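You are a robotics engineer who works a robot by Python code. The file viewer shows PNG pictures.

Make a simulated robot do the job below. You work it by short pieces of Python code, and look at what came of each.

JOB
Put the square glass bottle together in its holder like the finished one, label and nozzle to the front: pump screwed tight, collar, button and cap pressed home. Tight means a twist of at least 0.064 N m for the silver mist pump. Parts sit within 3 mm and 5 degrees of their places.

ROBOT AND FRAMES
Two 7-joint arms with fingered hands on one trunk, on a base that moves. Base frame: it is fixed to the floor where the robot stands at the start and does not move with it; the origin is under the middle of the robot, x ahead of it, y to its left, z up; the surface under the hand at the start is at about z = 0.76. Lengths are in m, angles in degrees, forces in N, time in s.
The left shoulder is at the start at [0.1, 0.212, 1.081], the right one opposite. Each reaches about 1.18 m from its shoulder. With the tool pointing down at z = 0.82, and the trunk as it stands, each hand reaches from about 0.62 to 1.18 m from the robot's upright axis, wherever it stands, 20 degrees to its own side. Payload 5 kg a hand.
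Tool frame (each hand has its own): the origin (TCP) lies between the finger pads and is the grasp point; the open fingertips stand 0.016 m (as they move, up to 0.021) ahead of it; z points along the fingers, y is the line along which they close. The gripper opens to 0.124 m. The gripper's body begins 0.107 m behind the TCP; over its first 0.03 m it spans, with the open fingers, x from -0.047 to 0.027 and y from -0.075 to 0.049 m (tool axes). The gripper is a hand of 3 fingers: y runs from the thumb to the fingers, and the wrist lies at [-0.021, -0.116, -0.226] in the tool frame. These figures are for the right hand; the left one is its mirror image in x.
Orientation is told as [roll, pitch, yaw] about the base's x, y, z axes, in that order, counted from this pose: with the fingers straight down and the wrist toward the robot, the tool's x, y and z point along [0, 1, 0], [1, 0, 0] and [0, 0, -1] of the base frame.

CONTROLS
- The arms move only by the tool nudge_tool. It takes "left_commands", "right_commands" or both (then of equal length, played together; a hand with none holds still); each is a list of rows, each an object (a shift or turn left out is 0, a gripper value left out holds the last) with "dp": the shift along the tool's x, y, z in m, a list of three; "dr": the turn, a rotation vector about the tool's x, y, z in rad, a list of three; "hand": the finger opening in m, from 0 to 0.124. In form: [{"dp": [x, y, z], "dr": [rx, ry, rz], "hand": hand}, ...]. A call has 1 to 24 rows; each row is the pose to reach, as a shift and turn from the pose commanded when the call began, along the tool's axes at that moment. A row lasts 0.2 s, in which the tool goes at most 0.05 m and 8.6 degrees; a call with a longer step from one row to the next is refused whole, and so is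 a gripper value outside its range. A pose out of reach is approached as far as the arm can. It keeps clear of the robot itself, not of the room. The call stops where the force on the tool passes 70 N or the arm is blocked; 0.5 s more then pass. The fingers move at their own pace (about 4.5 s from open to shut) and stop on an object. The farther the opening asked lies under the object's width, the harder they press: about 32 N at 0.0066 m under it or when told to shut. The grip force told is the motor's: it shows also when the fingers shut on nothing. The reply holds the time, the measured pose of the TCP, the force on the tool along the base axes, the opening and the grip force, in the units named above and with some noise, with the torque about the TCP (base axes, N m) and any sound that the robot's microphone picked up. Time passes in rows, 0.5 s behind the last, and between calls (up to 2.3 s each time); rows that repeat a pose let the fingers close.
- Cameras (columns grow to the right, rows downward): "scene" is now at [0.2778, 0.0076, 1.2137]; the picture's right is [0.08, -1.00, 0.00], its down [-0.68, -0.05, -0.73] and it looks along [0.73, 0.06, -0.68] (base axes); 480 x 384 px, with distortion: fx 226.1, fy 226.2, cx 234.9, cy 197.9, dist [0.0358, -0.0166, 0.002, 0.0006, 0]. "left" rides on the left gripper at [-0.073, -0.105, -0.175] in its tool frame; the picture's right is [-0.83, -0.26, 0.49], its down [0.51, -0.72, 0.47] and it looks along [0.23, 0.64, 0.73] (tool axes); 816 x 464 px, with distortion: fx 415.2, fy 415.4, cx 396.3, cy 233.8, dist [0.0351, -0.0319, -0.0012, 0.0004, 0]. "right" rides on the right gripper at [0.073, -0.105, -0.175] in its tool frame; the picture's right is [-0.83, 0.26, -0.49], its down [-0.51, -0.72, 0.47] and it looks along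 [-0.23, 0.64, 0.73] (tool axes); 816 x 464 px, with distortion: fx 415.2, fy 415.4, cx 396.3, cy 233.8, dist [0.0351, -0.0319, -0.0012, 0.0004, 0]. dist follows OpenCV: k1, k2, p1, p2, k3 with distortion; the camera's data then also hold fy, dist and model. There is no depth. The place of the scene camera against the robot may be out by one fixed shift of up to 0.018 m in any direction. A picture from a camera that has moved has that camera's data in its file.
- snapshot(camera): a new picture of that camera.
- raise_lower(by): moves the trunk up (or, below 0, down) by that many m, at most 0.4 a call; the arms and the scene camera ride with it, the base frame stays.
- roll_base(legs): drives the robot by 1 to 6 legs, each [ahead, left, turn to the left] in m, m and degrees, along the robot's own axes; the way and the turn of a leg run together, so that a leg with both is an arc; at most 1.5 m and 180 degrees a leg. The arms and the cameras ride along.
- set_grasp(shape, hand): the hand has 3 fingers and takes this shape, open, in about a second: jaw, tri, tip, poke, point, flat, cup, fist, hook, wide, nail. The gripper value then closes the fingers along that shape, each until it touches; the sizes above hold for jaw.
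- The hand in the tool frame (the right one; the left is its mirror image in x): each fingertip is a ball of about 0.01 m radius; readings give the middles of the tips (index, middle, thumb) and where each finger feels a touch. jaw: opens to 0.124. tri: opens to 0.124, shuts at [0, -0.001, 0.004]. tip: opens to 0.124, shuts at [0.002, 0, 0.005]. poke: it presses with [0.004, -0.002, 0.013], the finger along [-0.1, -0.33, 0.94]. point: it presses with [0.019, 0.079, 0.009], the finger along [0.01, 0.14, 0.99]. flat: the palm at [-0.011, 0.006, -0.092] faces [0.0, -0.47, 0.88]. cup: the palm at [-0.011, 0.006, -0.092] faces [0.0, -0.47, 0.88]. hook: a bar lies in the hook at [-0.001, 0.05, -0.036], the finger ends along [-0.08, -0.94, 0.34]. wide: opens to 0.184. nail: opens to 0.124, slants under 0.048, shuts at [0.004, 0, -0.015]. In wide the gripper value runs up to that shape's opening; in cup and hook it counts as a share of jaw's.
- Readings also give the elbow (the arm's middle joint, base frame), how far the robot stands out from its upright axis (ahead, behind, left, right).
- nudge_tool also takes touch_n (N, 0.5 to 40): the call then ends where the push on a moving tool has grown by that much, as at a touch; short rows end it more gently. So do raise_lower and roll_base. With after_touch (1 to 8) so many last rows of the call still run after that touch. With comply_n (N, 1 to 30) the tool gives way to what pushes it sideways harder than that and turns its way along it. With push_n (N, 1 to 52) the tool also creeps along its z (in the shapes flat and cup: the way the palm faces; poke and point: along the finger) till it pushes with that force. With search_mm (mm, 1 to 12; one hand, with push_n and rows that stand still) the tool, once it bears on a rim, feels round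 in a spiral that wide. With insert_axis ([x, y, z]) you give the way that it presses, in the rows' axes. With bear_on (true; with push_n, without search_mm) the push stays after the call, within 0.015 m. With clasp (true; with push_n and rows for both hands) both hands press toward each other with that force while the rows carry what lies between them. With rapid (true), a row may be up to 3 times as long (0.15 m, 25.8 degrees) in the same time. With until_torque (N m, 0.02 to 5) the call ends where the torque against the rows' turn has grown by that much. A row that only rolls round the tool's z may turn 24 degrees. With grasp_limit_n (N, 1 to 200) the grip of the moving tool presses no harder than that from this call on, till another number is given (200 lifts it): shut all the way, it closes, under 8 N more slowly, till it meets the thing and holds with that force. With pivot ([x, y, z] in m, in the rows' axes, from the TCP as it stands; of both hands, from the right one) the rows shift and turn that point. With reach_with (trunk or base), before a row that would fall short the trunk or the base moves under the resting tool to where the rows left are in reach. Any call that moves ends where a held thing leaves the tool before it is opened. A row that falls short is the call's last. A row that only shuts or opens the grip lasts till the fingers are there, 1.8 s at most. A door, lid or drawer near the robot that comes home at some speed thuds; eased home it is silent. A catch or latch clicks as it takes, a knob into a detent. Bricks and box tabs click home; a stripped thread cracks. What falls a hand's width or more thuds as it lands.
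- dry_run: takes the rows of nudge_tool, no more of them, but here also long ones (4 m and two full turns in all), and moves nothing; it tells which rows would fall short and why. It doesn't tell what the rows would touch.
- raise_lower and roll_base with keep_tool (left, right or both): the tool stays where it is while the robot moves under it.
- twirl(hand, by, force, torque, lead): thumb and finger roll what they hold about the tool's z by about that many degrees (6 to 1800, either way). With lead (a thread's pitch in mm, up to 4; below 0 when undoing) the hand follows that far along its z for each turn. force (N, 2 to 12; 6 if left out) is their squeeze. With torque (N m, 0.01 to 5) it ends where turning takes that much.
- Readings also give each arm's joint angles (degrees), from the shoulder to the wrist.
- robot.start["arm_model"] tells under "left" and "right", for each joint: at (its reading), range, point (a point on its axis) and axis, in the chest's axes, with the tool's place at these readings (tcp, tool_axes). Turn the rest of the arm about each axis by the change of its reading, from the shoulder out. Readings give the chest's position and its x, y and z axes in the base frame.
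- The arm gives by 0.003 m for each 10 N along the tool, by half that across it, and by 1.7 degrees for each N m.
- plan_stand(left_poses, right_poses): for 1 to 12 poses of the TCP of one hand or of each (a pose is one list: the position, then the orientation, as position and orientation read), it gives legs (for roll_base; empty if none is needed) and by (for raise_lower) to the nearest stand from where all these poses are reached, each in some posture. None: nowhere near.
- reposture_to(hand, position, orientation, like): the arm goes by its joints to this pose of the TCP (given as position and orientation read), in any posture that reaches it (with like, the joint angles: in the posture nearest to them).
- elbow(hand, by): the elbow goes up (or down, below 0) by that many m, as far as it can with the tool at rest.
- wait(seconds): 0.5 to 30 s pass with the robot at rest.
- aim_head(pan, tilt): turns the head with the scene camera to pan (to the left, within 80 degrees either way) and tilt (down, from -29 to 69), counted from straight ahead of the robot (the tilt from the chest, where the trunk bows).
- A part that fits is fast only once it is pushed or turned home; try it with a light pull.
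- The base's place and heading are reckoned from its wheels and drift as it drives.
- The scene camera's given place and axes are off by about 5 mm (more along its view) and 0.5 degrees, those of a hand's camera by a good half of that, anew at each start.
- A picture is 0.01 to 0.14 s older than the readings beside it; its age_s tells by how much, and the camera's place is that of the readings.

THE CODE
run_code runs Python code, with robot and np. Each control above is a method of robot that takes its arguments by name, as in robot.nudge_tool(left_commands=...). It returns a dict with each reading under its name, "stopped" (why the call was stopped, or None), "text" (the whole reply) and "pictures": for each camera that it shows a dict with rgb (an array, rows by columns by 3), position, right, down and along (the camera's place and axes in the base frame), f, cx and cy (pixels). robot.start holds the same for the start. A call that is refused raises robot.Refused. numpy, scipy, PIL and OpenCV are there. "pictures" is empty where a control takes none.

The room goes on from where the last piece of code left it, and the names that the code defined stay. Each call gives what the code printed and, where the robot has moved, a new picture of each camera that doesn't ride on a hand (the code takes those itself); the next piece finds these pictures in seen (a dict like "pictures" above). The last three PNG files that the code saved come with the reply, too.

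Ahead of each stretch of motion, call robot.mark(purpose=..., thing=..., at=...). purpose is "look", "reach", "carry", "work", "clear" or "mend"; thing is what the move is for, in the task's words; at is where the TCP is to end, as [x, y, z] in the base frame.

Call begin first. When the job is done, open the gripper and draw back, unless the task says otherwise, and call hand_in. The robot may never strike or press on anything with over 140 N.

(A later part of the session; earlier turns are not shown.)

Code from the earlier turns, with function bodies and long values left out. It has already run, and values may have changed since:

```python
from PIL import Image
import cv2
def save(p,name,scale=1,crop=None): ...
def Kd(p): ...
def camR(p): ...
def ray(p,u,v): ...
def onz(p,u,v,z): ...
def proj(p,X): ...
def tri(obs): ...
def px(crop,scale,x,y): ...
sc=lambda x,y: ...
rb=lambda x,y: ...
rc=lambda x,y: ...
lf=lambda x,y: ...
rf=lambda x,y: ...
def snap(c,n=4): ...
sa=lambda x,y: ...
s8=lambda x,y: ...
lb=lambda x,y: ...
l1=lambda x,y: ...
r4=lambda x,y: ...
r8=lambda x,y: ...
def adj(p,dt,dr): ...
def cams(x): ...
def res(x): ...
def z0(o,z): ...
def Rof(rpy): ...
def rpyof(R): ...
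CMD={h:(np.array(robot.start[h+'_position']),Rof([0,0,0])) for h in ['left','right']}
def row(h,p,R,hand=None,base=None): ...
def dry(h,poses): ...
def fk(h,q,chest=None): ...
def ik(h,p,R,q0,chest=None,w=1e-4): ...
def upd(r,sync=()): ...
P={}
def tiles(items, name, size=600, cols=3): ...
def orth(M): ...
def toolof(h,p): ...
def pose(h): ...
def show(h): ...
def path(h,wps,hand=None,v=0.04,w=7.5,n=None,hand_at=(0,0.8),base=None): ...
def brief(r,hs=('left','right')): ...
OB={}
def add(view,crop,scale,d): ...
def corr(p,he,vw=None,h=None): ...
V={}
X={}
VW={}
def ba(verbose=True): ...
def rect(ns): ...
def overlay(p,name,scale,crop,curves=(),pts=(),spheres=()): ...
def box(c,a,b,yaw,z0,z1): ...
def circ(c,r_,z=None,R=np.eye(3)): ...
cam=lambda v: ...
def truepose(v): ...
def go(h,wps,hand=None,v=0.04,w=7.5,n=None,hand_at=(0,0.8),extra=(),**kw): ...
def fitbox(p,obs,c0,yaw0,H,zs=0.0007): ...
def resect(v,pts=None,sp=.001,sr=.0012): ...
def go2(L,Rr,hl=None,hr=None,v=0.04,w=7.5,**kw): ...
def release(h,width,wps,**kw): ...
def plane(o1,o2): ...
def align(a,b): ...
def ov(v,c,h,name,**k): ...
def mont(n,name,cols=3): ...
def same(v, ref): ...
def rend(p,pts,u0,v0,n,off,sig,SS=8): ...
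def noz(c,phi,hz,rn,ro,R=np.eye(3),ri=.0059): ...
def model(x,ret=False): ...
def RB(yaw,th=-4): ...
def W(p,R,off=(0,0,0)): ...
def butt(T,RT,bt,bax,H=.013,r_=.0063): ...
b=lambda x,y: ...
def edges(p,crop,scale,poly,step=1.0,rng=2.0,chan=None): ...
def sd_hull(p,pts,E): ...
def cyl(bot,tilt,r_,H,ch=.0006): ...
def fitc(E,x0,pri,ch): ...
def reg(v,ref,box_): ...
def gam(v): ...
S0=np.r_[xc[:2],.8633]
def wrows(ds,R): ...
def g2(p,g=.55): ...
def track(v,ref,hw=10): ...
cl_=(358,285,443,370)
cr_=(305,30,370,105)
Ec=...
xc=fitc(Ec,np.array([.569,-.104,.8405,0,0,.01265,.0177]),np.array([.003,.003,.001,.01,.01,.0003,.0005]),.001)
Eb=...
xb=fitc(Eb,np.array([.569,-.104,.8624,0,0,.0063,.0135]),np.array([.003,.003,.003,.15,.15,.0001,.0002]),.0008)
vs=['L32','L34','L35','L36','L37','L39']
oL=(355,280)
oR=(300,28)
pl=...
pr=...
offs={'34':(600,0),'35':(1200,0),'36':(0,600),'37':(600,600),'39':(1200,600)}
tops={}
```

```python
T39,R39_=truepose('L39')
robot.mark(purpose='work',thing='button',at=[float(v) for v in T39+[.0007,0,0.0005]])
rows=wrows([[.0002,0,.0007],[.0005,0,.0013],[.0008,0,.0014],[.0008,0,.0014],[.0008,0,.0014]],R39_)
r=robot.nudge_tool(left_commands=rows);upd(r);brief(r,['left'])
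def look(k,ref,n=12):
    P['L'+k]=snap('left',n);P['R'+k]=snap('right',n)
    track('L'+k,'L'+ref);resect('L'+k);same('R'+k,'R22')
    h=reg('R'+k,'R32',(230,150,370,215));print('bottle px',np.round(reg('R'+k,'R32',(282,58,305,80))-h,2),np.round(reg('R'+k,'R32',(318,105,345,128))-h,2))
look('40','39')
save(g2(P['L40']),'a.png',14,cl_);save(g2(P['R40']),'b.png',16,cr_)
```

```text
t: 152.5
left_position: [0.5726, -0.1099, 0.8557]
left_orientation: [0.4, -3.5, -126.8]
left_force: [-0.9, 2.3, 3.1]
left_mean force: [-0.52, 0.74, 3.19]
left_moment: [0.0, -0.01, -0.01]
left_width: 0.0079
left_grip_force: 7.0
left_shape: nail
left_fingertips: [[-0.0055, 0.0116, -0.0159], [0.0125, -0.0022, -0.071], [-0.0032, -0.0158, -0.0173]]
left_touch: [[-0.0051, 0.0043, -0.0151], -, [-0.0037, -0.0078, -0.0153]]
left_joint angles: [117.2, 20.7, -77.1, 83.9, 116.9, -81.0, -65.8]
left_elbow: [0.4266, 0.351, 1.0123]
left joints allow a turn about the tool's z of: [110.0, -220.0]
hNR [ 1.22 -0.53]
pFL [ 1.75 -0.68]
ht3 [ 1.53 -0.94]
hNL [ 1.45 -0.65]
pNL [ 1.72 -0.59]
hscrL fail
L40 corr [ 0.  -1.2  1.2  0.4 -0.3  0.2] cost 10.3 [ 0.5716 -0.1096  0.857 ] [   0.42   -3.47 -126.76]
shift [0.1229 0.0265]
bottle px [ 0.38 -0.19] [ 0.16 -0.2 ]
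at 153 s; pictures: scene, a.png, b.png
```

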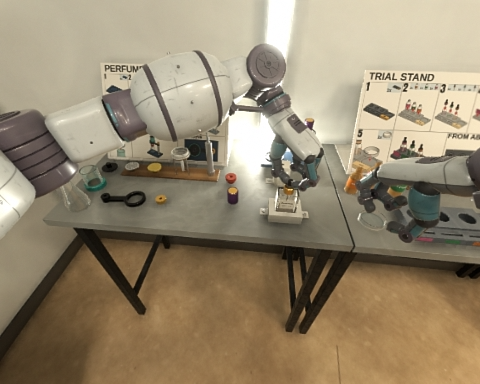

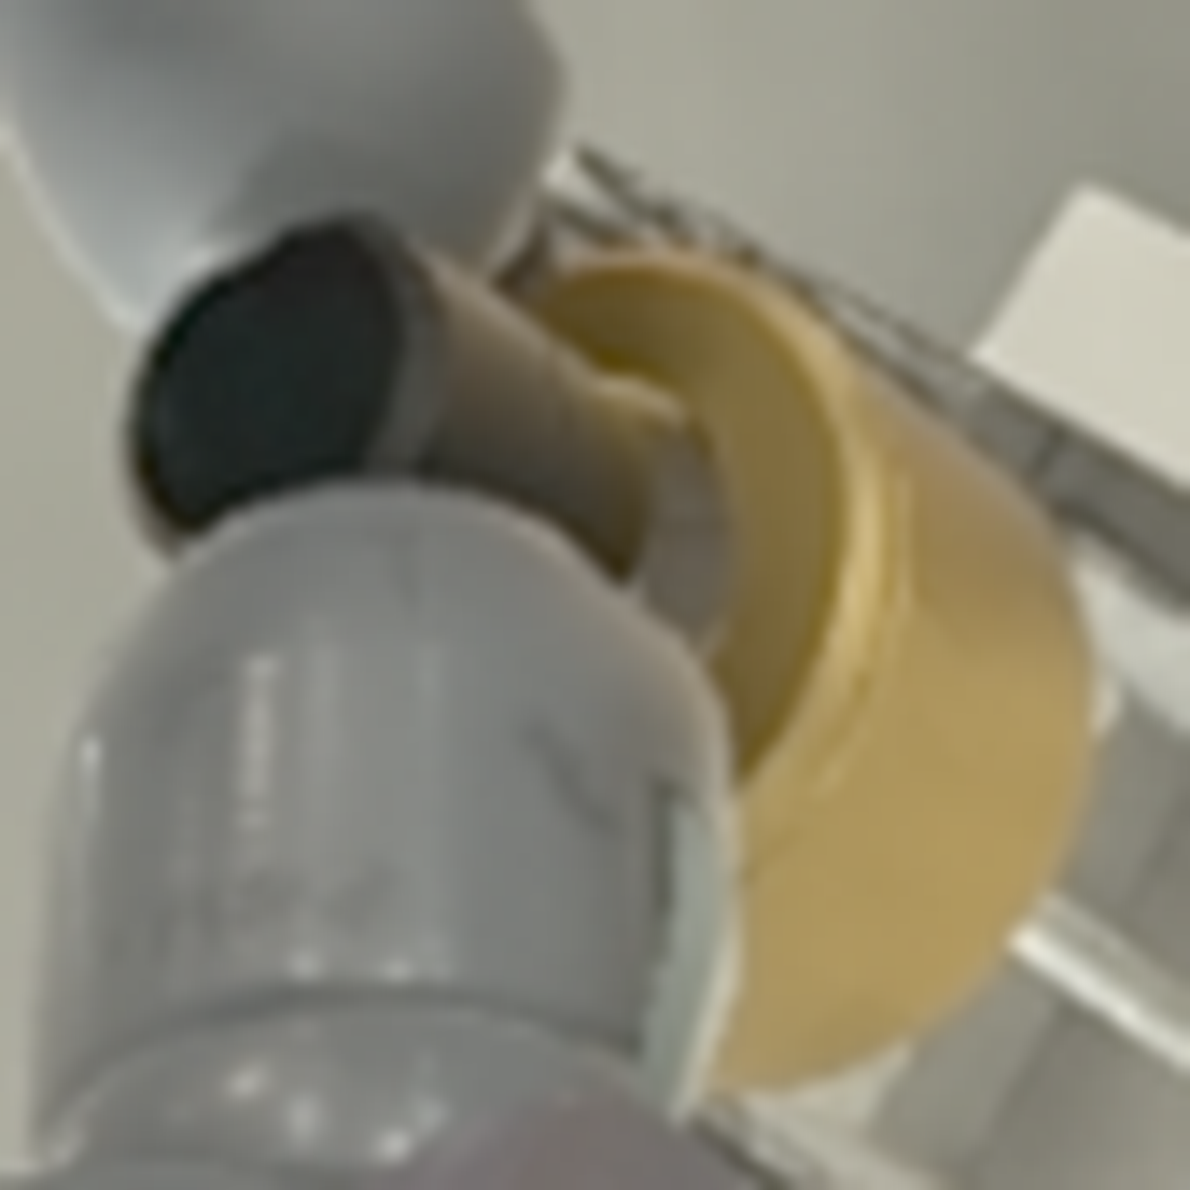

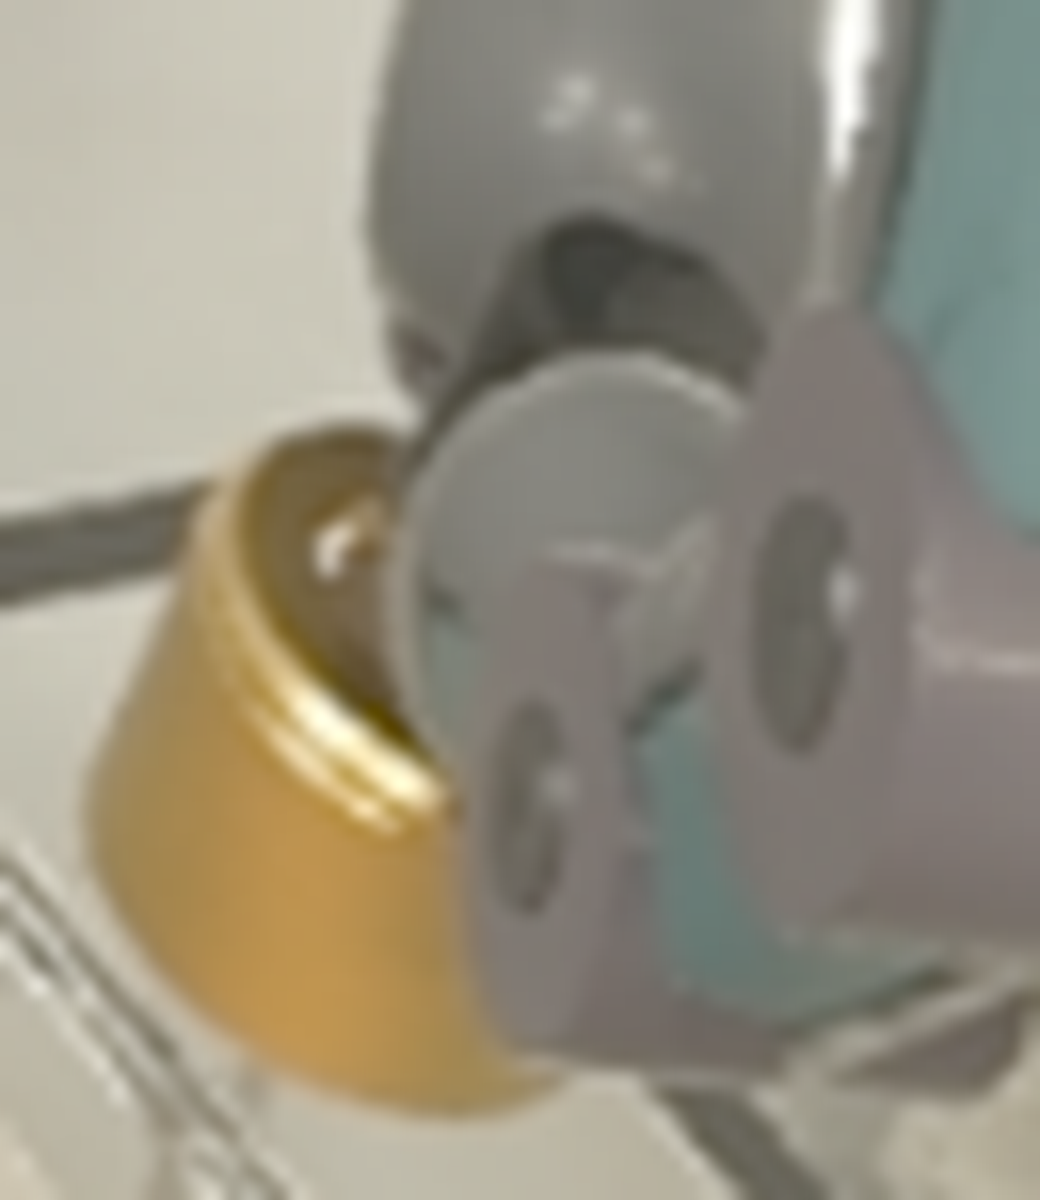

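```python
E={'L40':edges(P['L40'],cl_[:2],14,[(160,540),(127,470),(135,380),(185,295),(265,238),(345,208),(400,222),(425,255)],rng=1.5),'R40':edges(P['R40'],cr_[:2],16,[(420,425),(470,330),(525,235),(590,215),(670,238),(725,275),(760,335)],rng=1.5)}
x=fitc(E,np.array([.569,-.104,.8634,0,0,.00625,.0135]),np.array([.003,.003,.005,.05,.05,.00002,.00002]),.0008)
a=np.r_[x[3:5],1];a/=np.linalg.norm(a);tops['40']=x[:3]+a*x[6];print('top',np.round(tops['40']*1e3,2))
E['L40']=np.r_[E['L40'],[px(cl_[:2],14,*q) for q in [(450,262),(500,295),(540,330),(580,362),(655,490),(650,530),(635,570)]]]
x=fitc(E,np.array([.569,-.104,.8634,0,0,.00625,.0135]),np.array([.003,.003,.005,.15,.15,.00002,.00002]),.0008)
a=np.r_[x[3:5],1];a/=np.linalg.norm(a);print('top',np.round((x[:3]+a*x[6])*1e3,2))
Ec={'L40':np.r_[edges(P['L40'],cl_[:2],14,[(860,375),(960,440),(1040,520),(1090,630),(1090,750),(1050,870),(975,980),(875,1060),(755,1095)],chan=[.5,.3,-.8])],
    'R40':edges(P['R40'],cr_[:2],16,[(150,620),(88,780),(98,880),(183,1000),(303,1085),(433,1118),(513,1105)],chan=[.5,.3,-.8])}
xc=fitc(Ec,np.array([.569,-.104,.8405,0,0,.01265,.0172]),np.array([.003,.003,.001,.005,.005,.0001,.0001]),.001)
for v,c,s,n in [('L40',cl_,14,'a.png'),('R40',cr_,16,'b.png')]:
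    overlay(gam(v),n,s,c,curves=[cyl(xc[:3],xc[3:5],xc[5],xc[6],.001),cyl(x[:3],x[3:5],x[5],x[6],.0008),circ(xc[:3],.007,xc[2]+xc[6])])
```

```text
[ 569.36 -104.55  862.85   -0.89   -2.68    6.28   13.5 ] [ 0.28  0.25  0.1  27.11 30.8   0.04  0.02] 21.9
top [ 569.35 -104.59  876.35]
[ 569.03 -104.39  862.83   28.57  -21.91    6.32   13.5 ] [ 0.21  0.25  0.13 20.62 32.46  0.07  0.02] 26.8
top [ 569.42 -104.68  876.32]
[ 569.25 -104.27  840.96    1.01   -0.63   12.57   17.2 ] [0.06 0.08 0.1  4.91 4.92 0.08 0.1 ] 9.0
at 153 s; pictures: a.png, b.png
```

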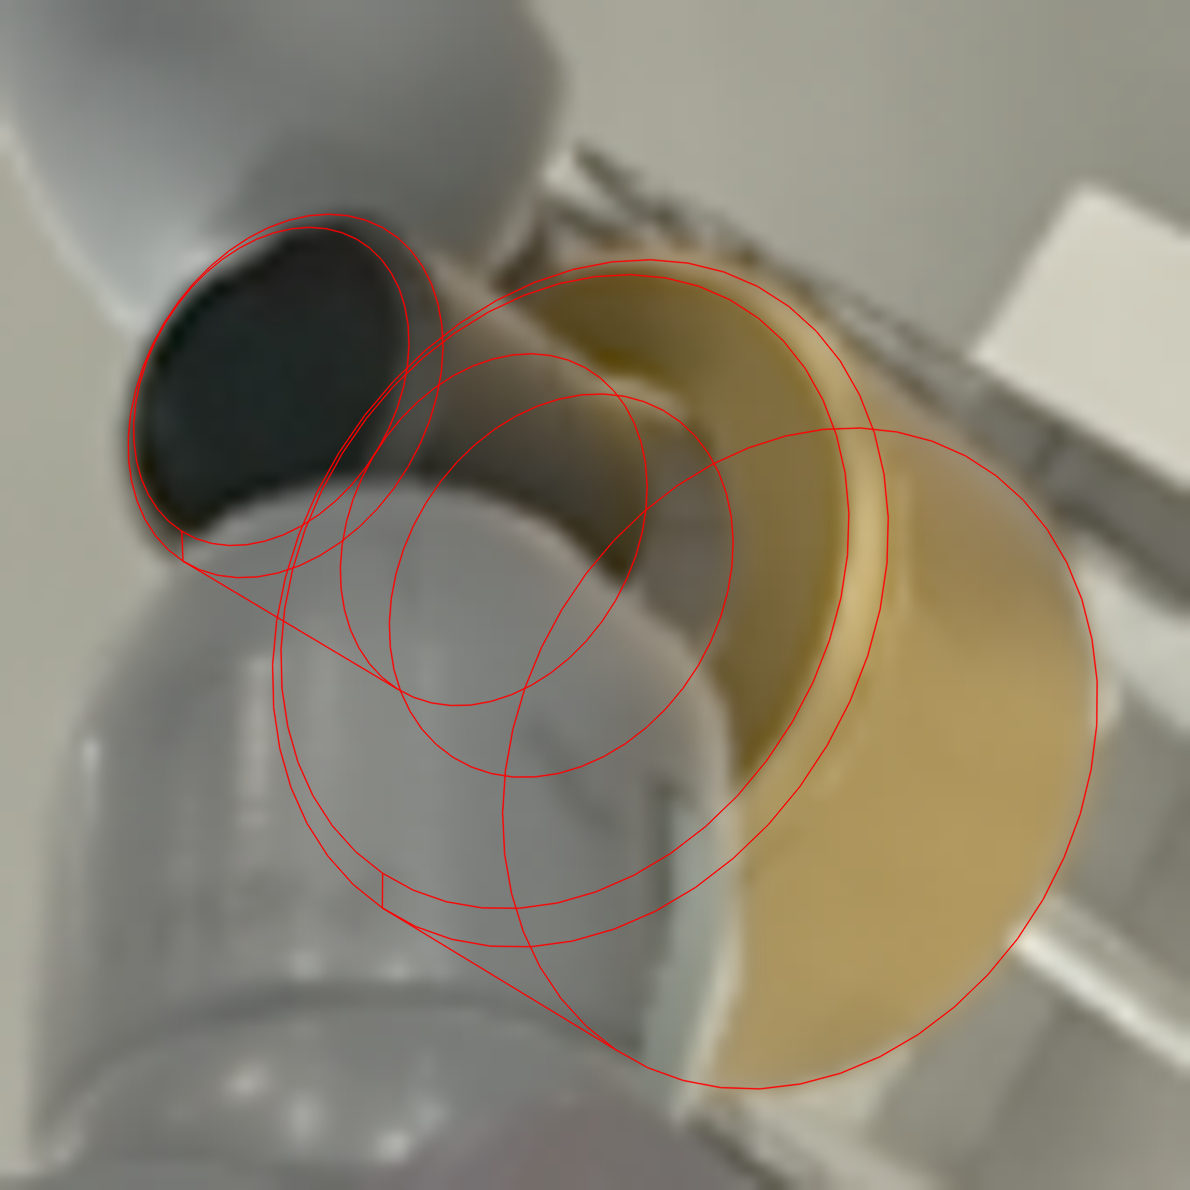

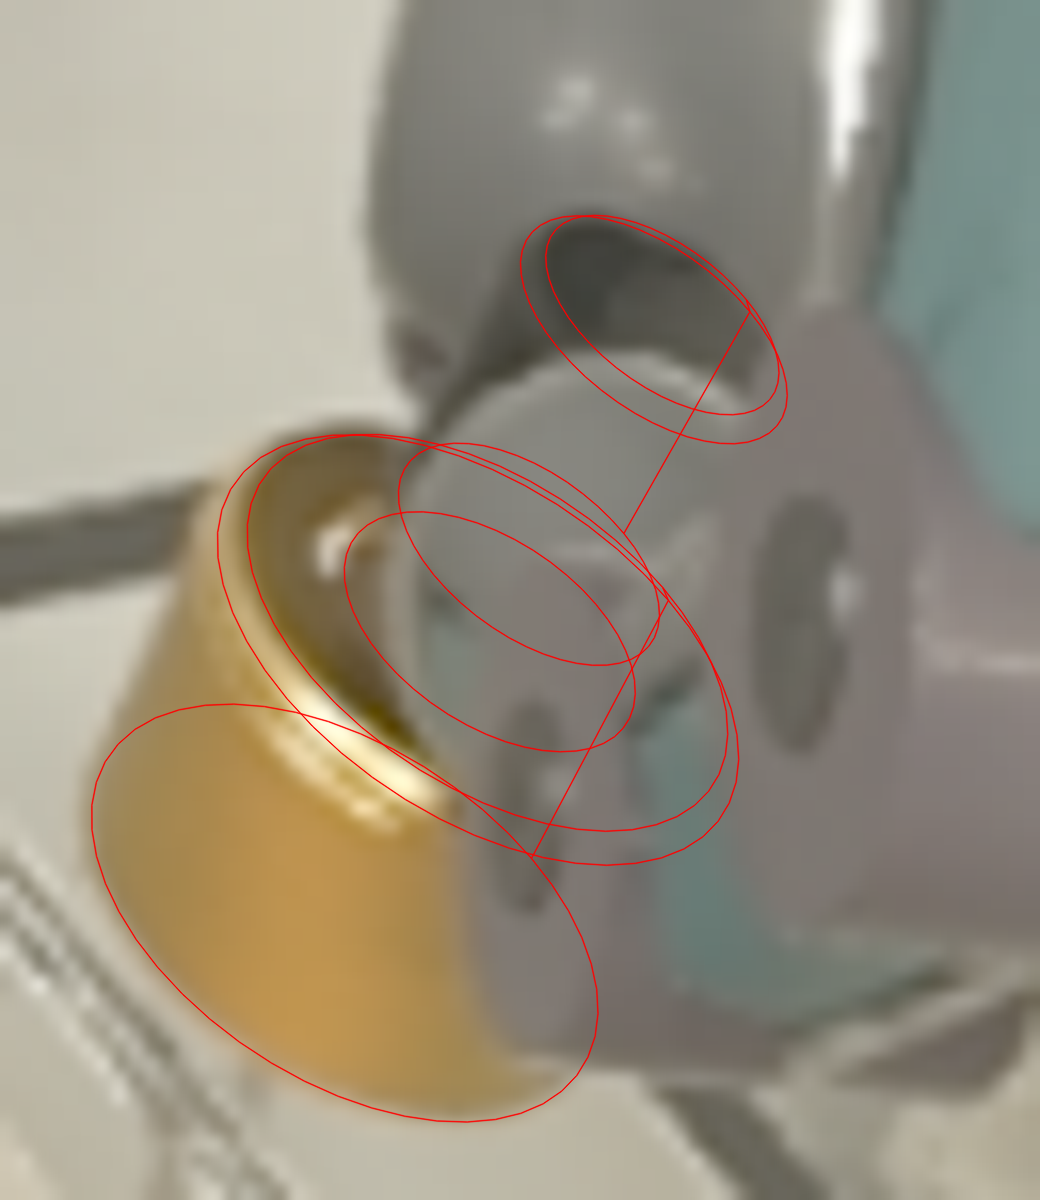

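```python
T40,R40=truepose('L40')
robot.mark(purpose='clear',thing='button',at=[float(v) for v in T40+[0,0.0003,0.0005]])
rows=wrows([[-.0001,.00015,.0009],[-.00015,.0003,.0015],[-.00015,.0003,.0015]],R40)
rows[-1]['hand']=0.016
r=robot.nudge_tool(left_commands=rows);upd(r);brief(r,['left'])
look('41','40')
save(g2(P['L41']),'a.png',14,cl_);save(g2(P['R41']),'b.png',16,cr_)
```

```text
t: 154.4
left_position: [0.5727, -0.1096, 0.856]
left_orientation: [0.4, -3.5, -126.8]
left_force: [-0.2, 0.1, -0.4]
left_moment: [0.01, 0.03, 0.0]
left_width: 0.0158
left_grip_force: 0.1
left_shape: nail
left_fingertips: [[-0.0051, 0.0185, -0.0145], [0.0126, -0.0047, -0.0594], [-0.003, -0.0186, -0.0166]]
left_joint angles: [117.2, 20.8, -77.0, 83.9, 116.9, -81.0, -65.7]
left_elbow: [0.4239, 0.3485, 1.0169]
left joints allow a turn about the tool's z of: [110.0, -220.0]
hNR [ 0.04 -0.14]
pFL [-0.09 -0.23]
ht3 [-0.17 -0.42]
hNL [-0.08 -0.3 ]
pNL [-0.04 -0.22]
L41 corr [ 0.1 -1.3  1.2  0.4 -0.3  0.2] cost 11.8 [ 0.5717 -0.1094  0.8572] [   0.44   -3.48 -126.75]
shift [-0.0733 -0.078 ]
bottle px [ 0.11 -0.31] [-0.19 -0.29]
at 154 s; pictures: scene, a.png, b.png
```

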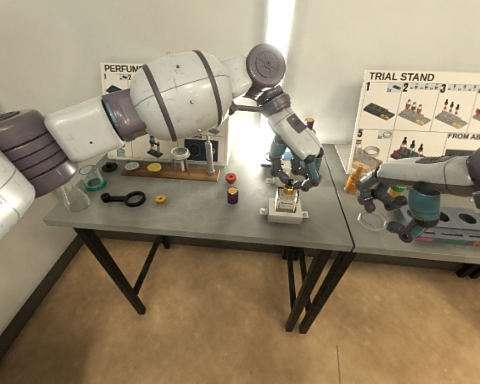

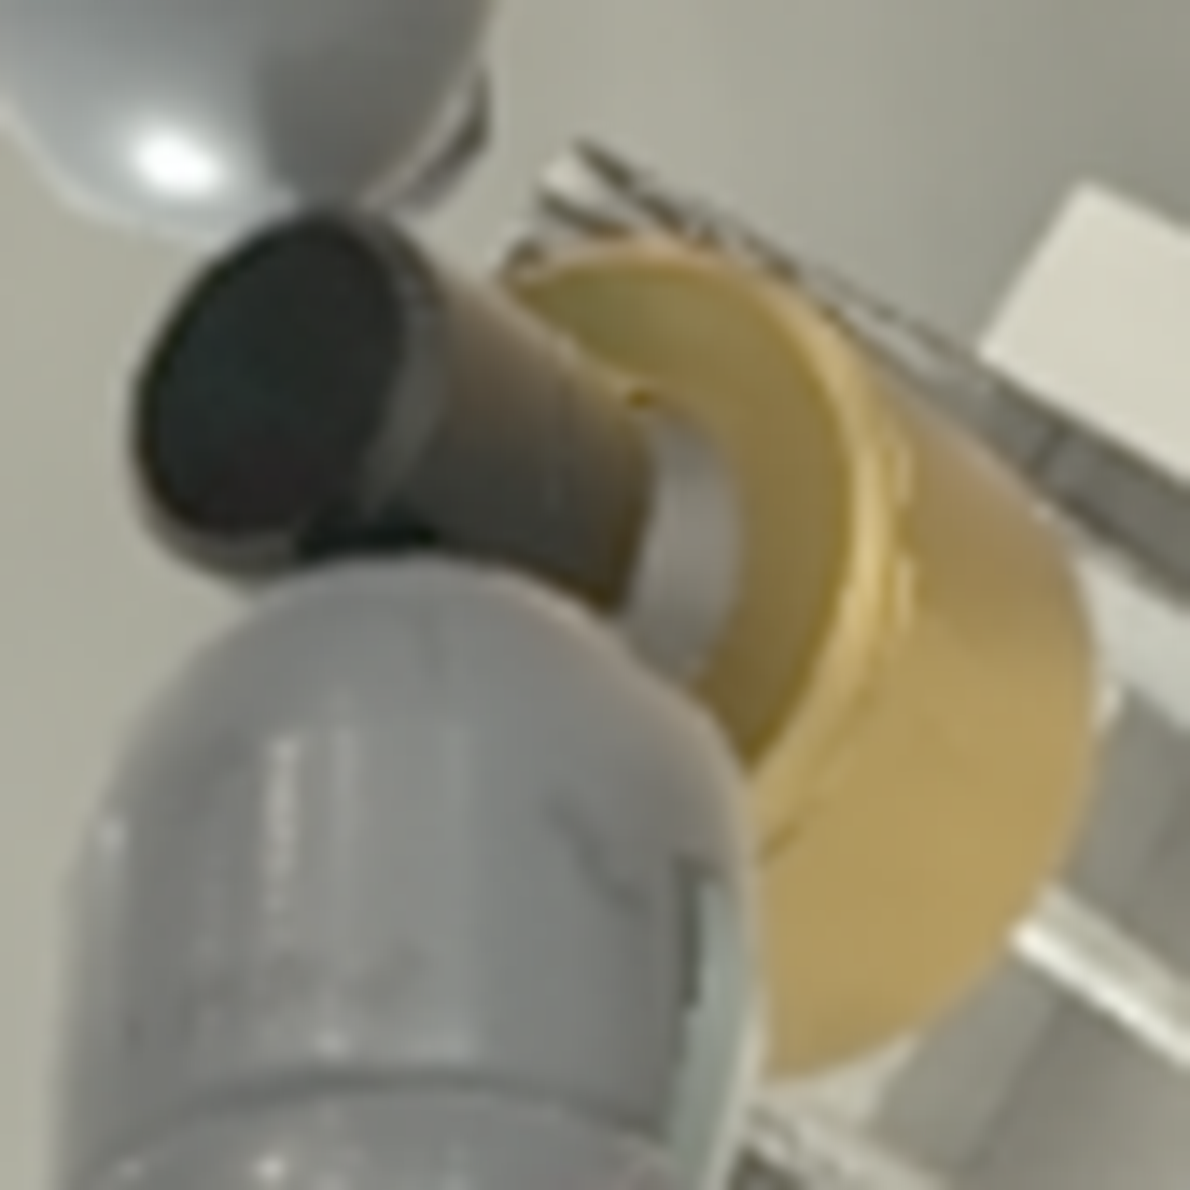

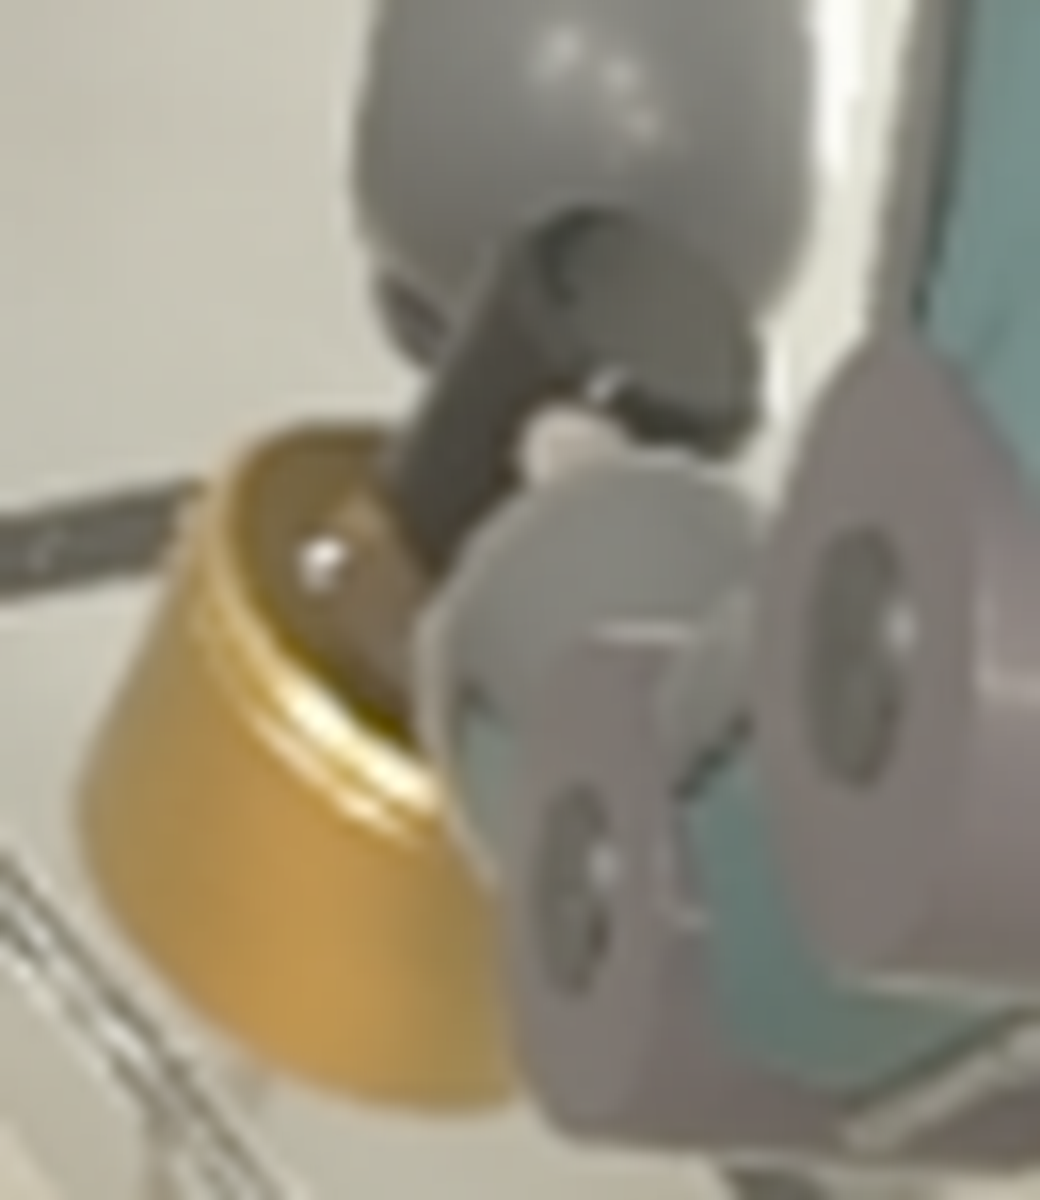

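```python
E={'L41':np.r_[edges(P['L41'],cl_[:2],14,[(235,582),(175,550),(137,485),(132,400),(165,315),(235,248),(310,208),(370,210),(425,255)],rng=1.5),edges(P['L41'],cl_[:2],14,[(655,450),(655,500),(643,550),(622,600)],rng=1.5)],
   'R41':edges(P['R41'],cr_[:2],16,[(430,570),(395,520),(392,470),(450,345),(515,235),(590,207),(670,228),(730,280),(762,345),(765,410)],rng=1.5)}
x=fitc(E,np.array([.569,-.104,.8634,0,0,.00625,.0135]),np.array([.003,.003,.005,.1,.1,.0002,.0005]),.0008)
a=np.r_[x[3:5],1];a/=np.linalg.norm(a);top41=x[:3]+a*x[6];print('top',np.round(top41*1e3,2))
T,R=truepose('L41');print('in tool',R.T@(top41-[0,0,.004]-T))
for v,c,s,n in [('L41',cl_,14,'a.png'),('R41',cr_,16,'b.png')]:
    overlay(gam(v),n,s,c,curves=[cyl(x[:3],x[3:5],x[5],x[6],.0008),noz(top41,-145,.00418,.00268,.00668)[:24]])
```

```text
[ 568.73 -104.47  862.61   51.92    8.75    6.44   13.85] [ 0.24  0.18  0.15 22.98 24.11  0.06  0.18] 17.4
top [ 569.45 -104.35  876.45]
in tool [-0.0047 -0.0018 -0.0154]
at 154 s; pictures: a.png, b.png
```

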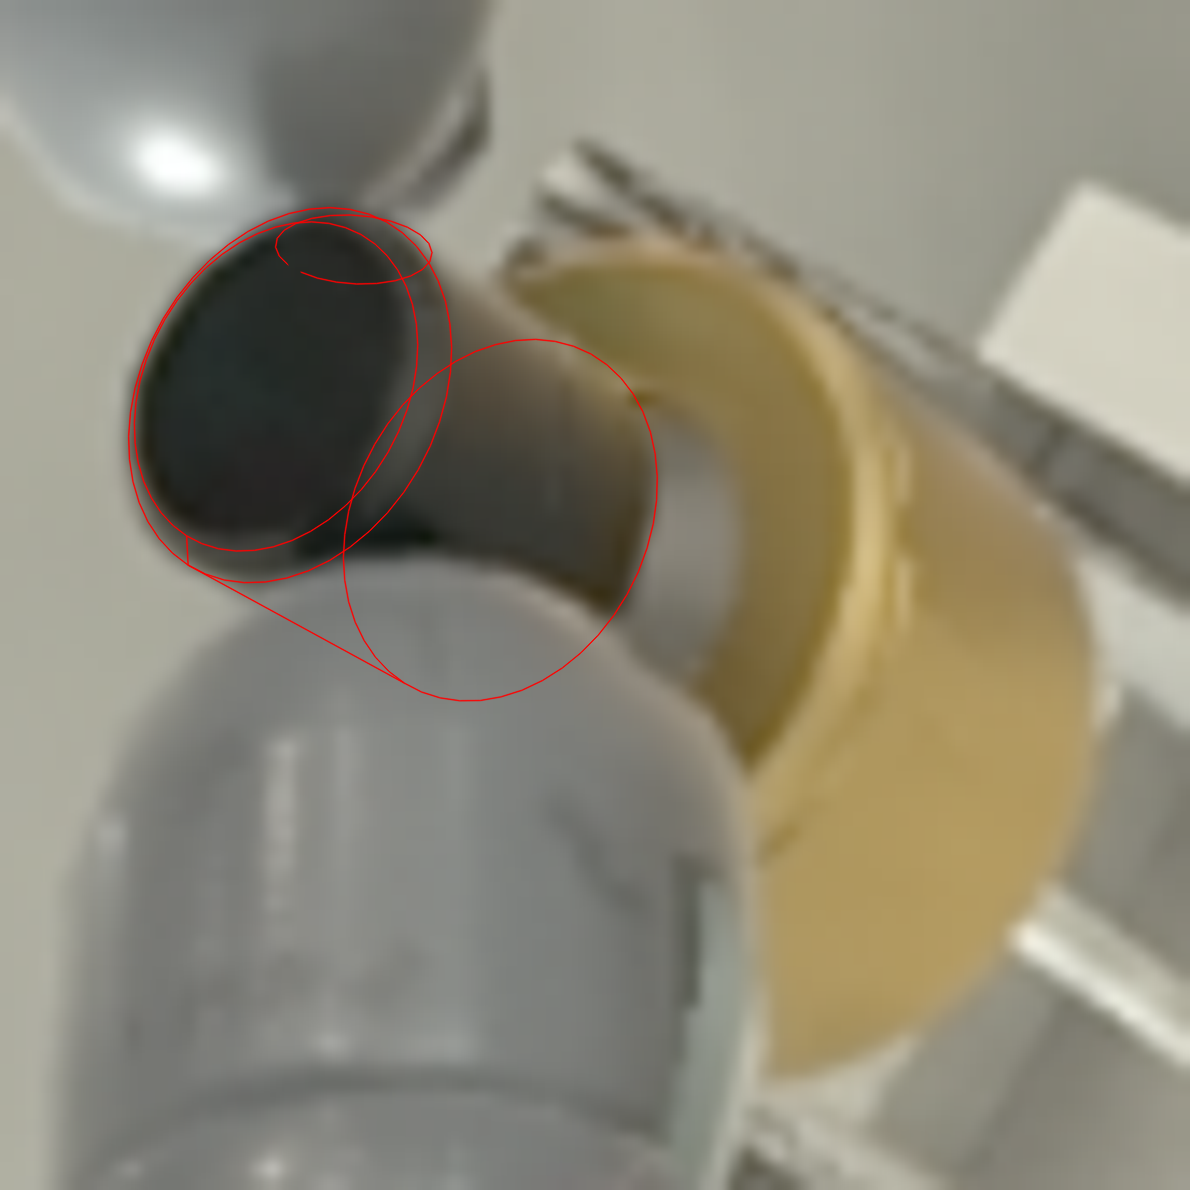

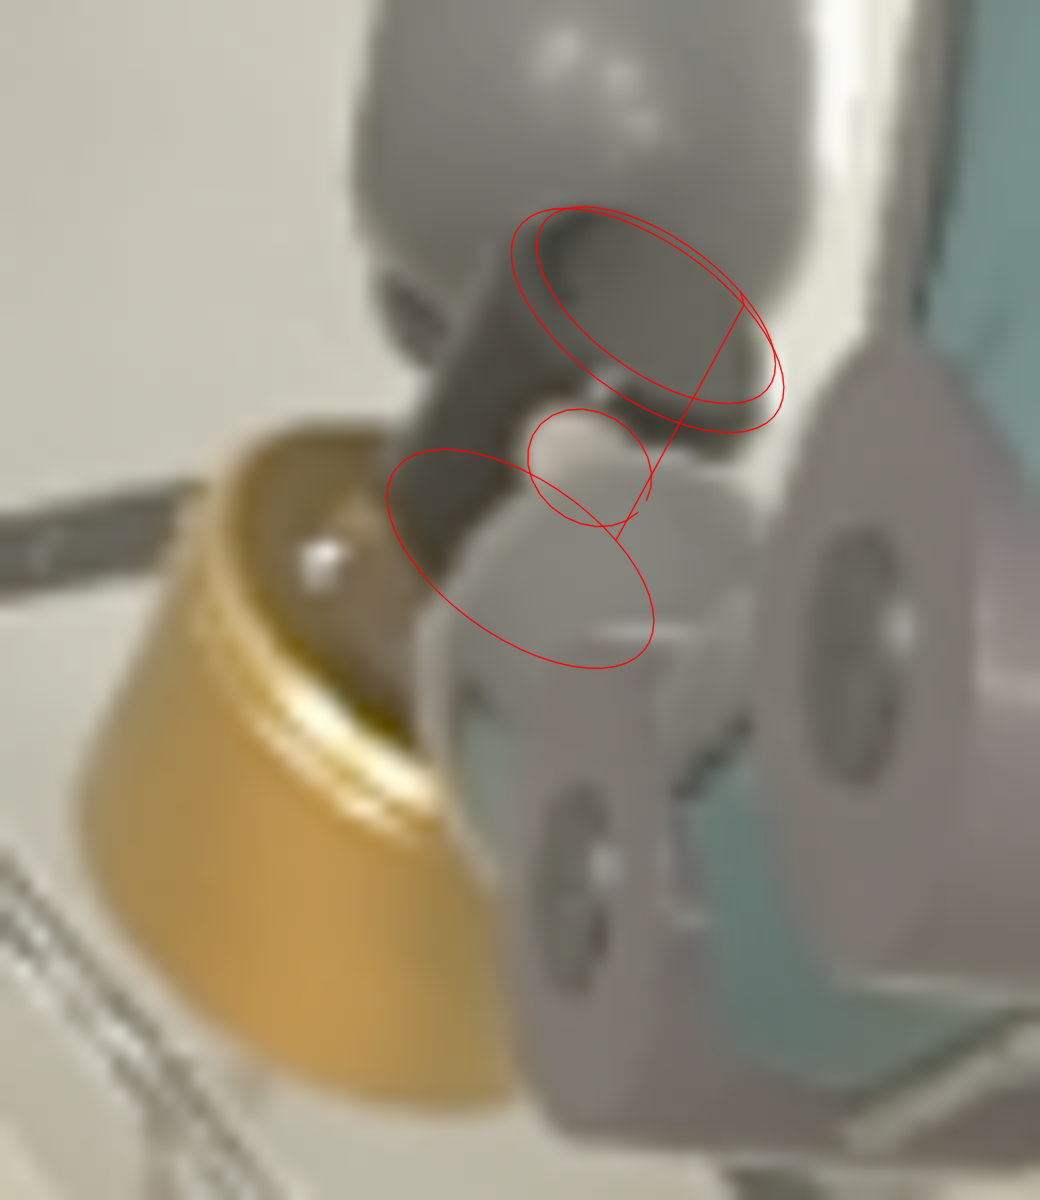

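```python
CMD['left']=truepose('L41')
G2=np.array([-.0047,-.0016,-.0155])
bc=np.array([.5693,-.1043,.8738])
wps=[W(bc+[0,0,dz],RB(y,-3.7),G2) for y,dz in [(-107,0),(-87,0),(-66,0),(-46,0)]]
robot.mark(purpose='reach',thing='button',at=wps[-1][:3])
r=release('left',0.027,wps,w=6.5)
P['L42']=snap('left',12);P['R42']=snap('right',12);same('R42','R22')
save(P['L42'],'a.png',5,(320,230,570,464));save(g2(P['R42']),'b.png',16,cr_)
c=cam('L42')
for n in ['hNL','hNR','hFL','hFR','pNL','pNR','pFL','pFR','ht1','ht2','ht3','ht4','hscrL','hscrR']: print(n,np.round((proj(c,X[n])[0]-[320,230]+.5)*5))
```

```text
t: 158.7
left_position: [0.5757, -0.103, 0.8586]
left_orientation: [-0.4, -3.7, -45.8]
left_force: [0.8, -0.1, 1.0]
left_moment: [0.0, -0.01, -0.03]
left_width: 0.027
left_grip_force: 0.0
left_shape: nail
left_fingertips: [[-0.0038, 0.0242, -0.0144], [0.013, -0.005, -0.0576], [-0.0033, -0.0242, -0.0165]]
left_joint angles: [124.7, 32.1, -88.4, 112.9, 63.3, -58.5, 42.0]
left_elbow: [0.3936, 0.4342, 1.0678]
left joints allow a turn about the tool's z of: [200.0, -130.0]
shift [-0.01   -0.0478]
hNL [ 787. 1197.]
hNR [1054.  476.]
hFL [341. 935.]
hFR [611. 339.]
pNL [ 728. 1014.]
pNR [911. 546.]
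pFL [471. 876.]
pFR [655. 454.]
ht1 [854. 306.]
ht2 [1014.  347.]
ht3 [ 473. 1221.]
ht4 [ 638. 1327.]
hscrL [ 575. 1184.]
hscrR [898. 381.]
at 159 s; pictures: scene, a.png, b.png
```

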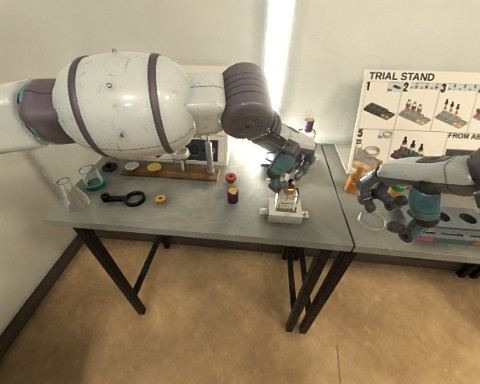

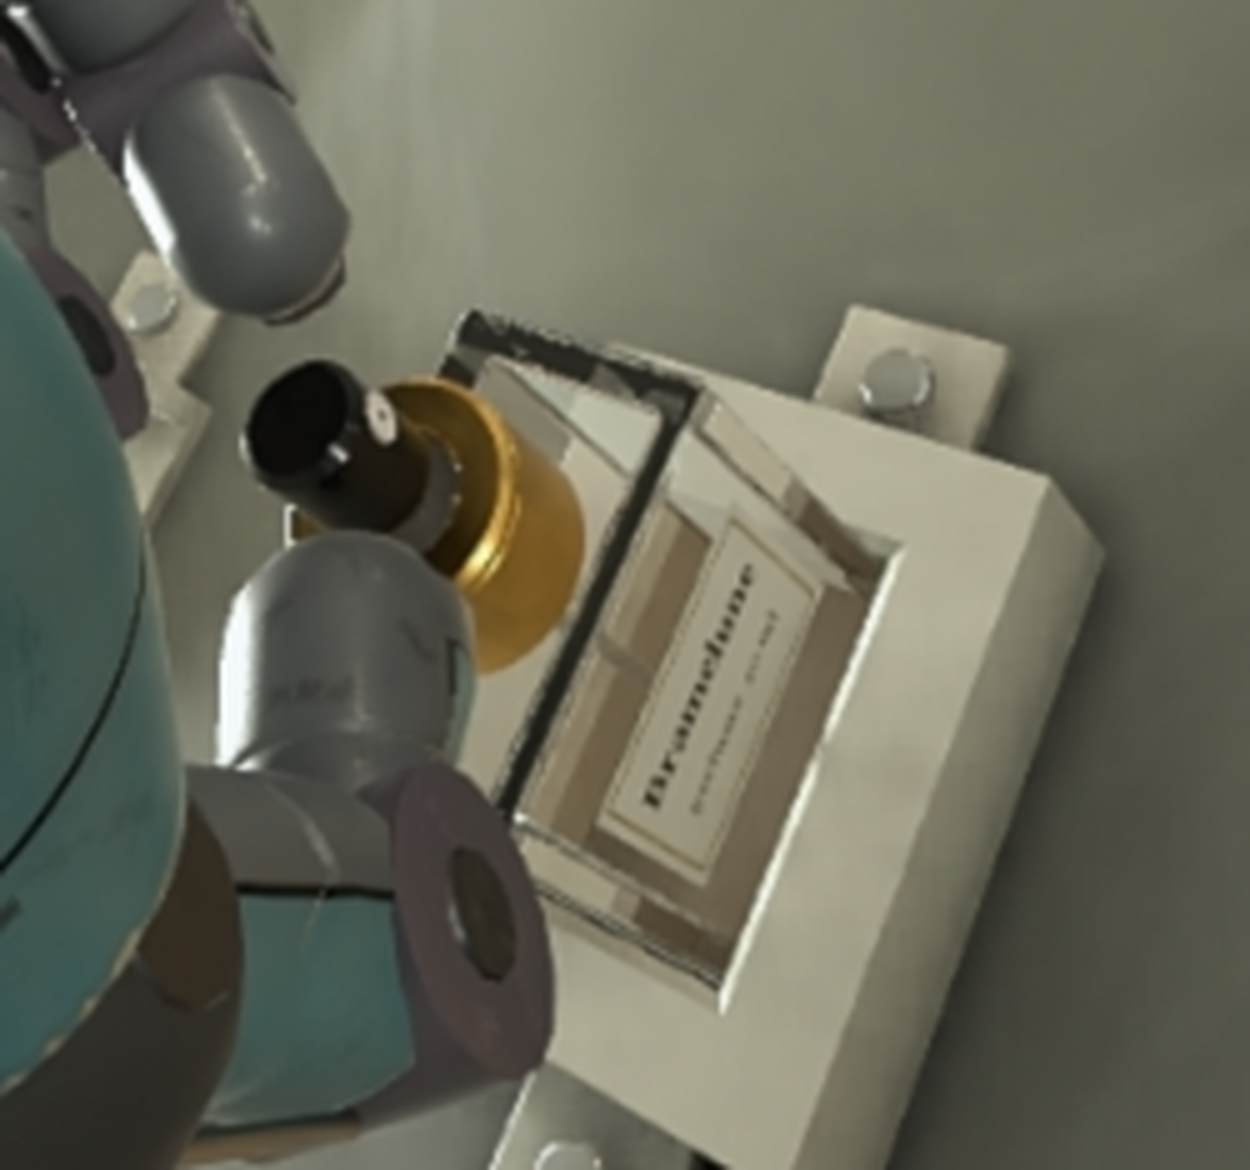

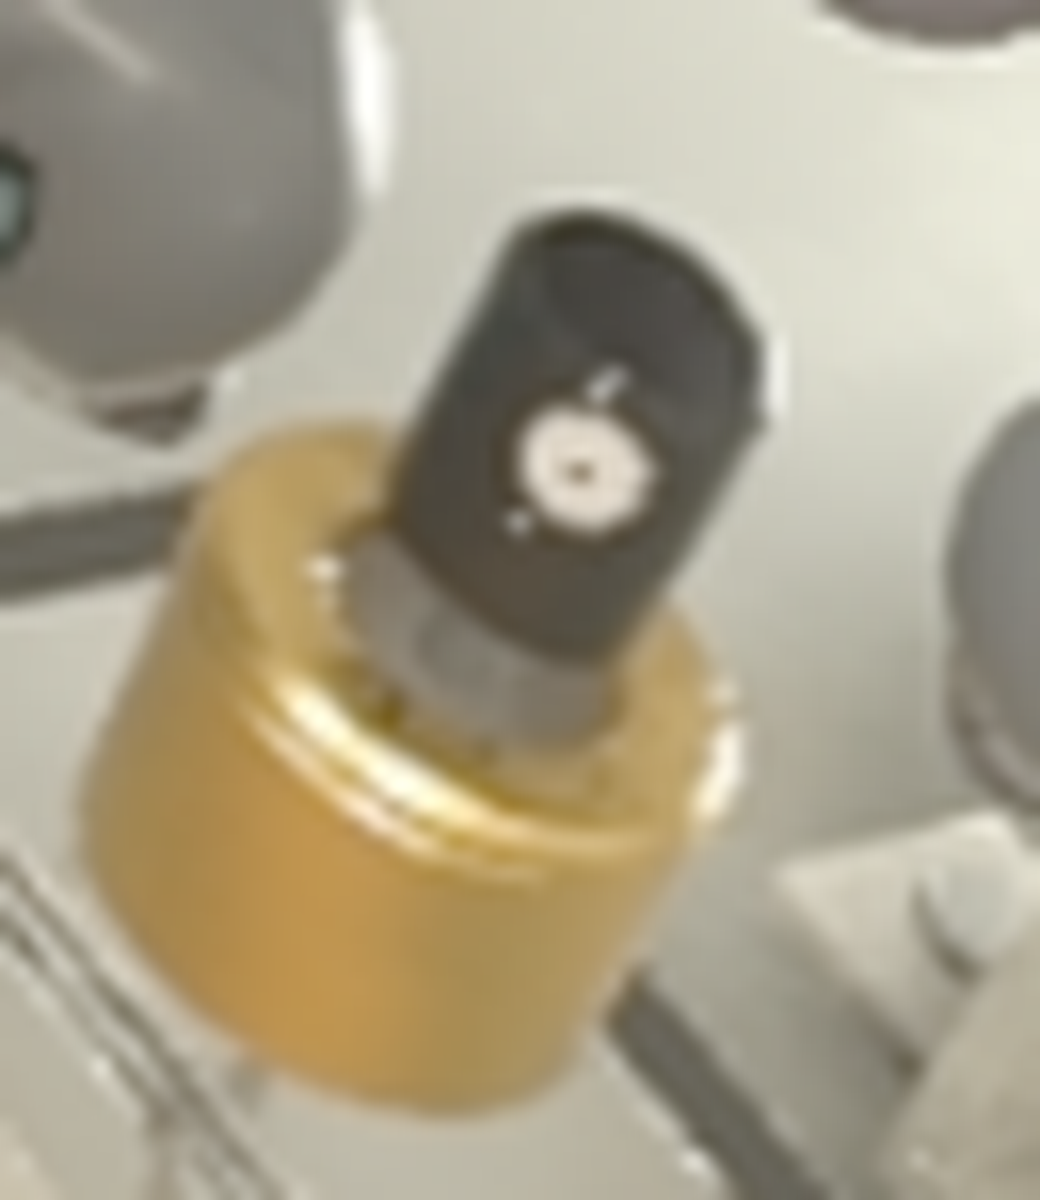

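```python
add('L42',(320,230),5,{'hNR':(1049,477),'pNL':(722,1014),'pNR':(905,546),'ht1':(851,305),'ht2':(1009,347),'hscrR':(895,380)})
resect('L42')
save(g2(P['L42']),'a.png',14,cl_)
overlay(V['L42'],'b.png',8,(400,280,550,430),pts=[X[n] for n in ['hNR','pNL','pNR','ht1','ht2','hscrR','qFL','qNL','qNR','qFR']])
```

```text
L42 corr [-0.4 -0.3 -0.2  0.  -0.1  0.3] cost 1.0 [ 0.5749 -0.1036  0.858 ] [ -0.34  -3.6  -45.86]
at 159 s; pictures: a.png, b.png
```

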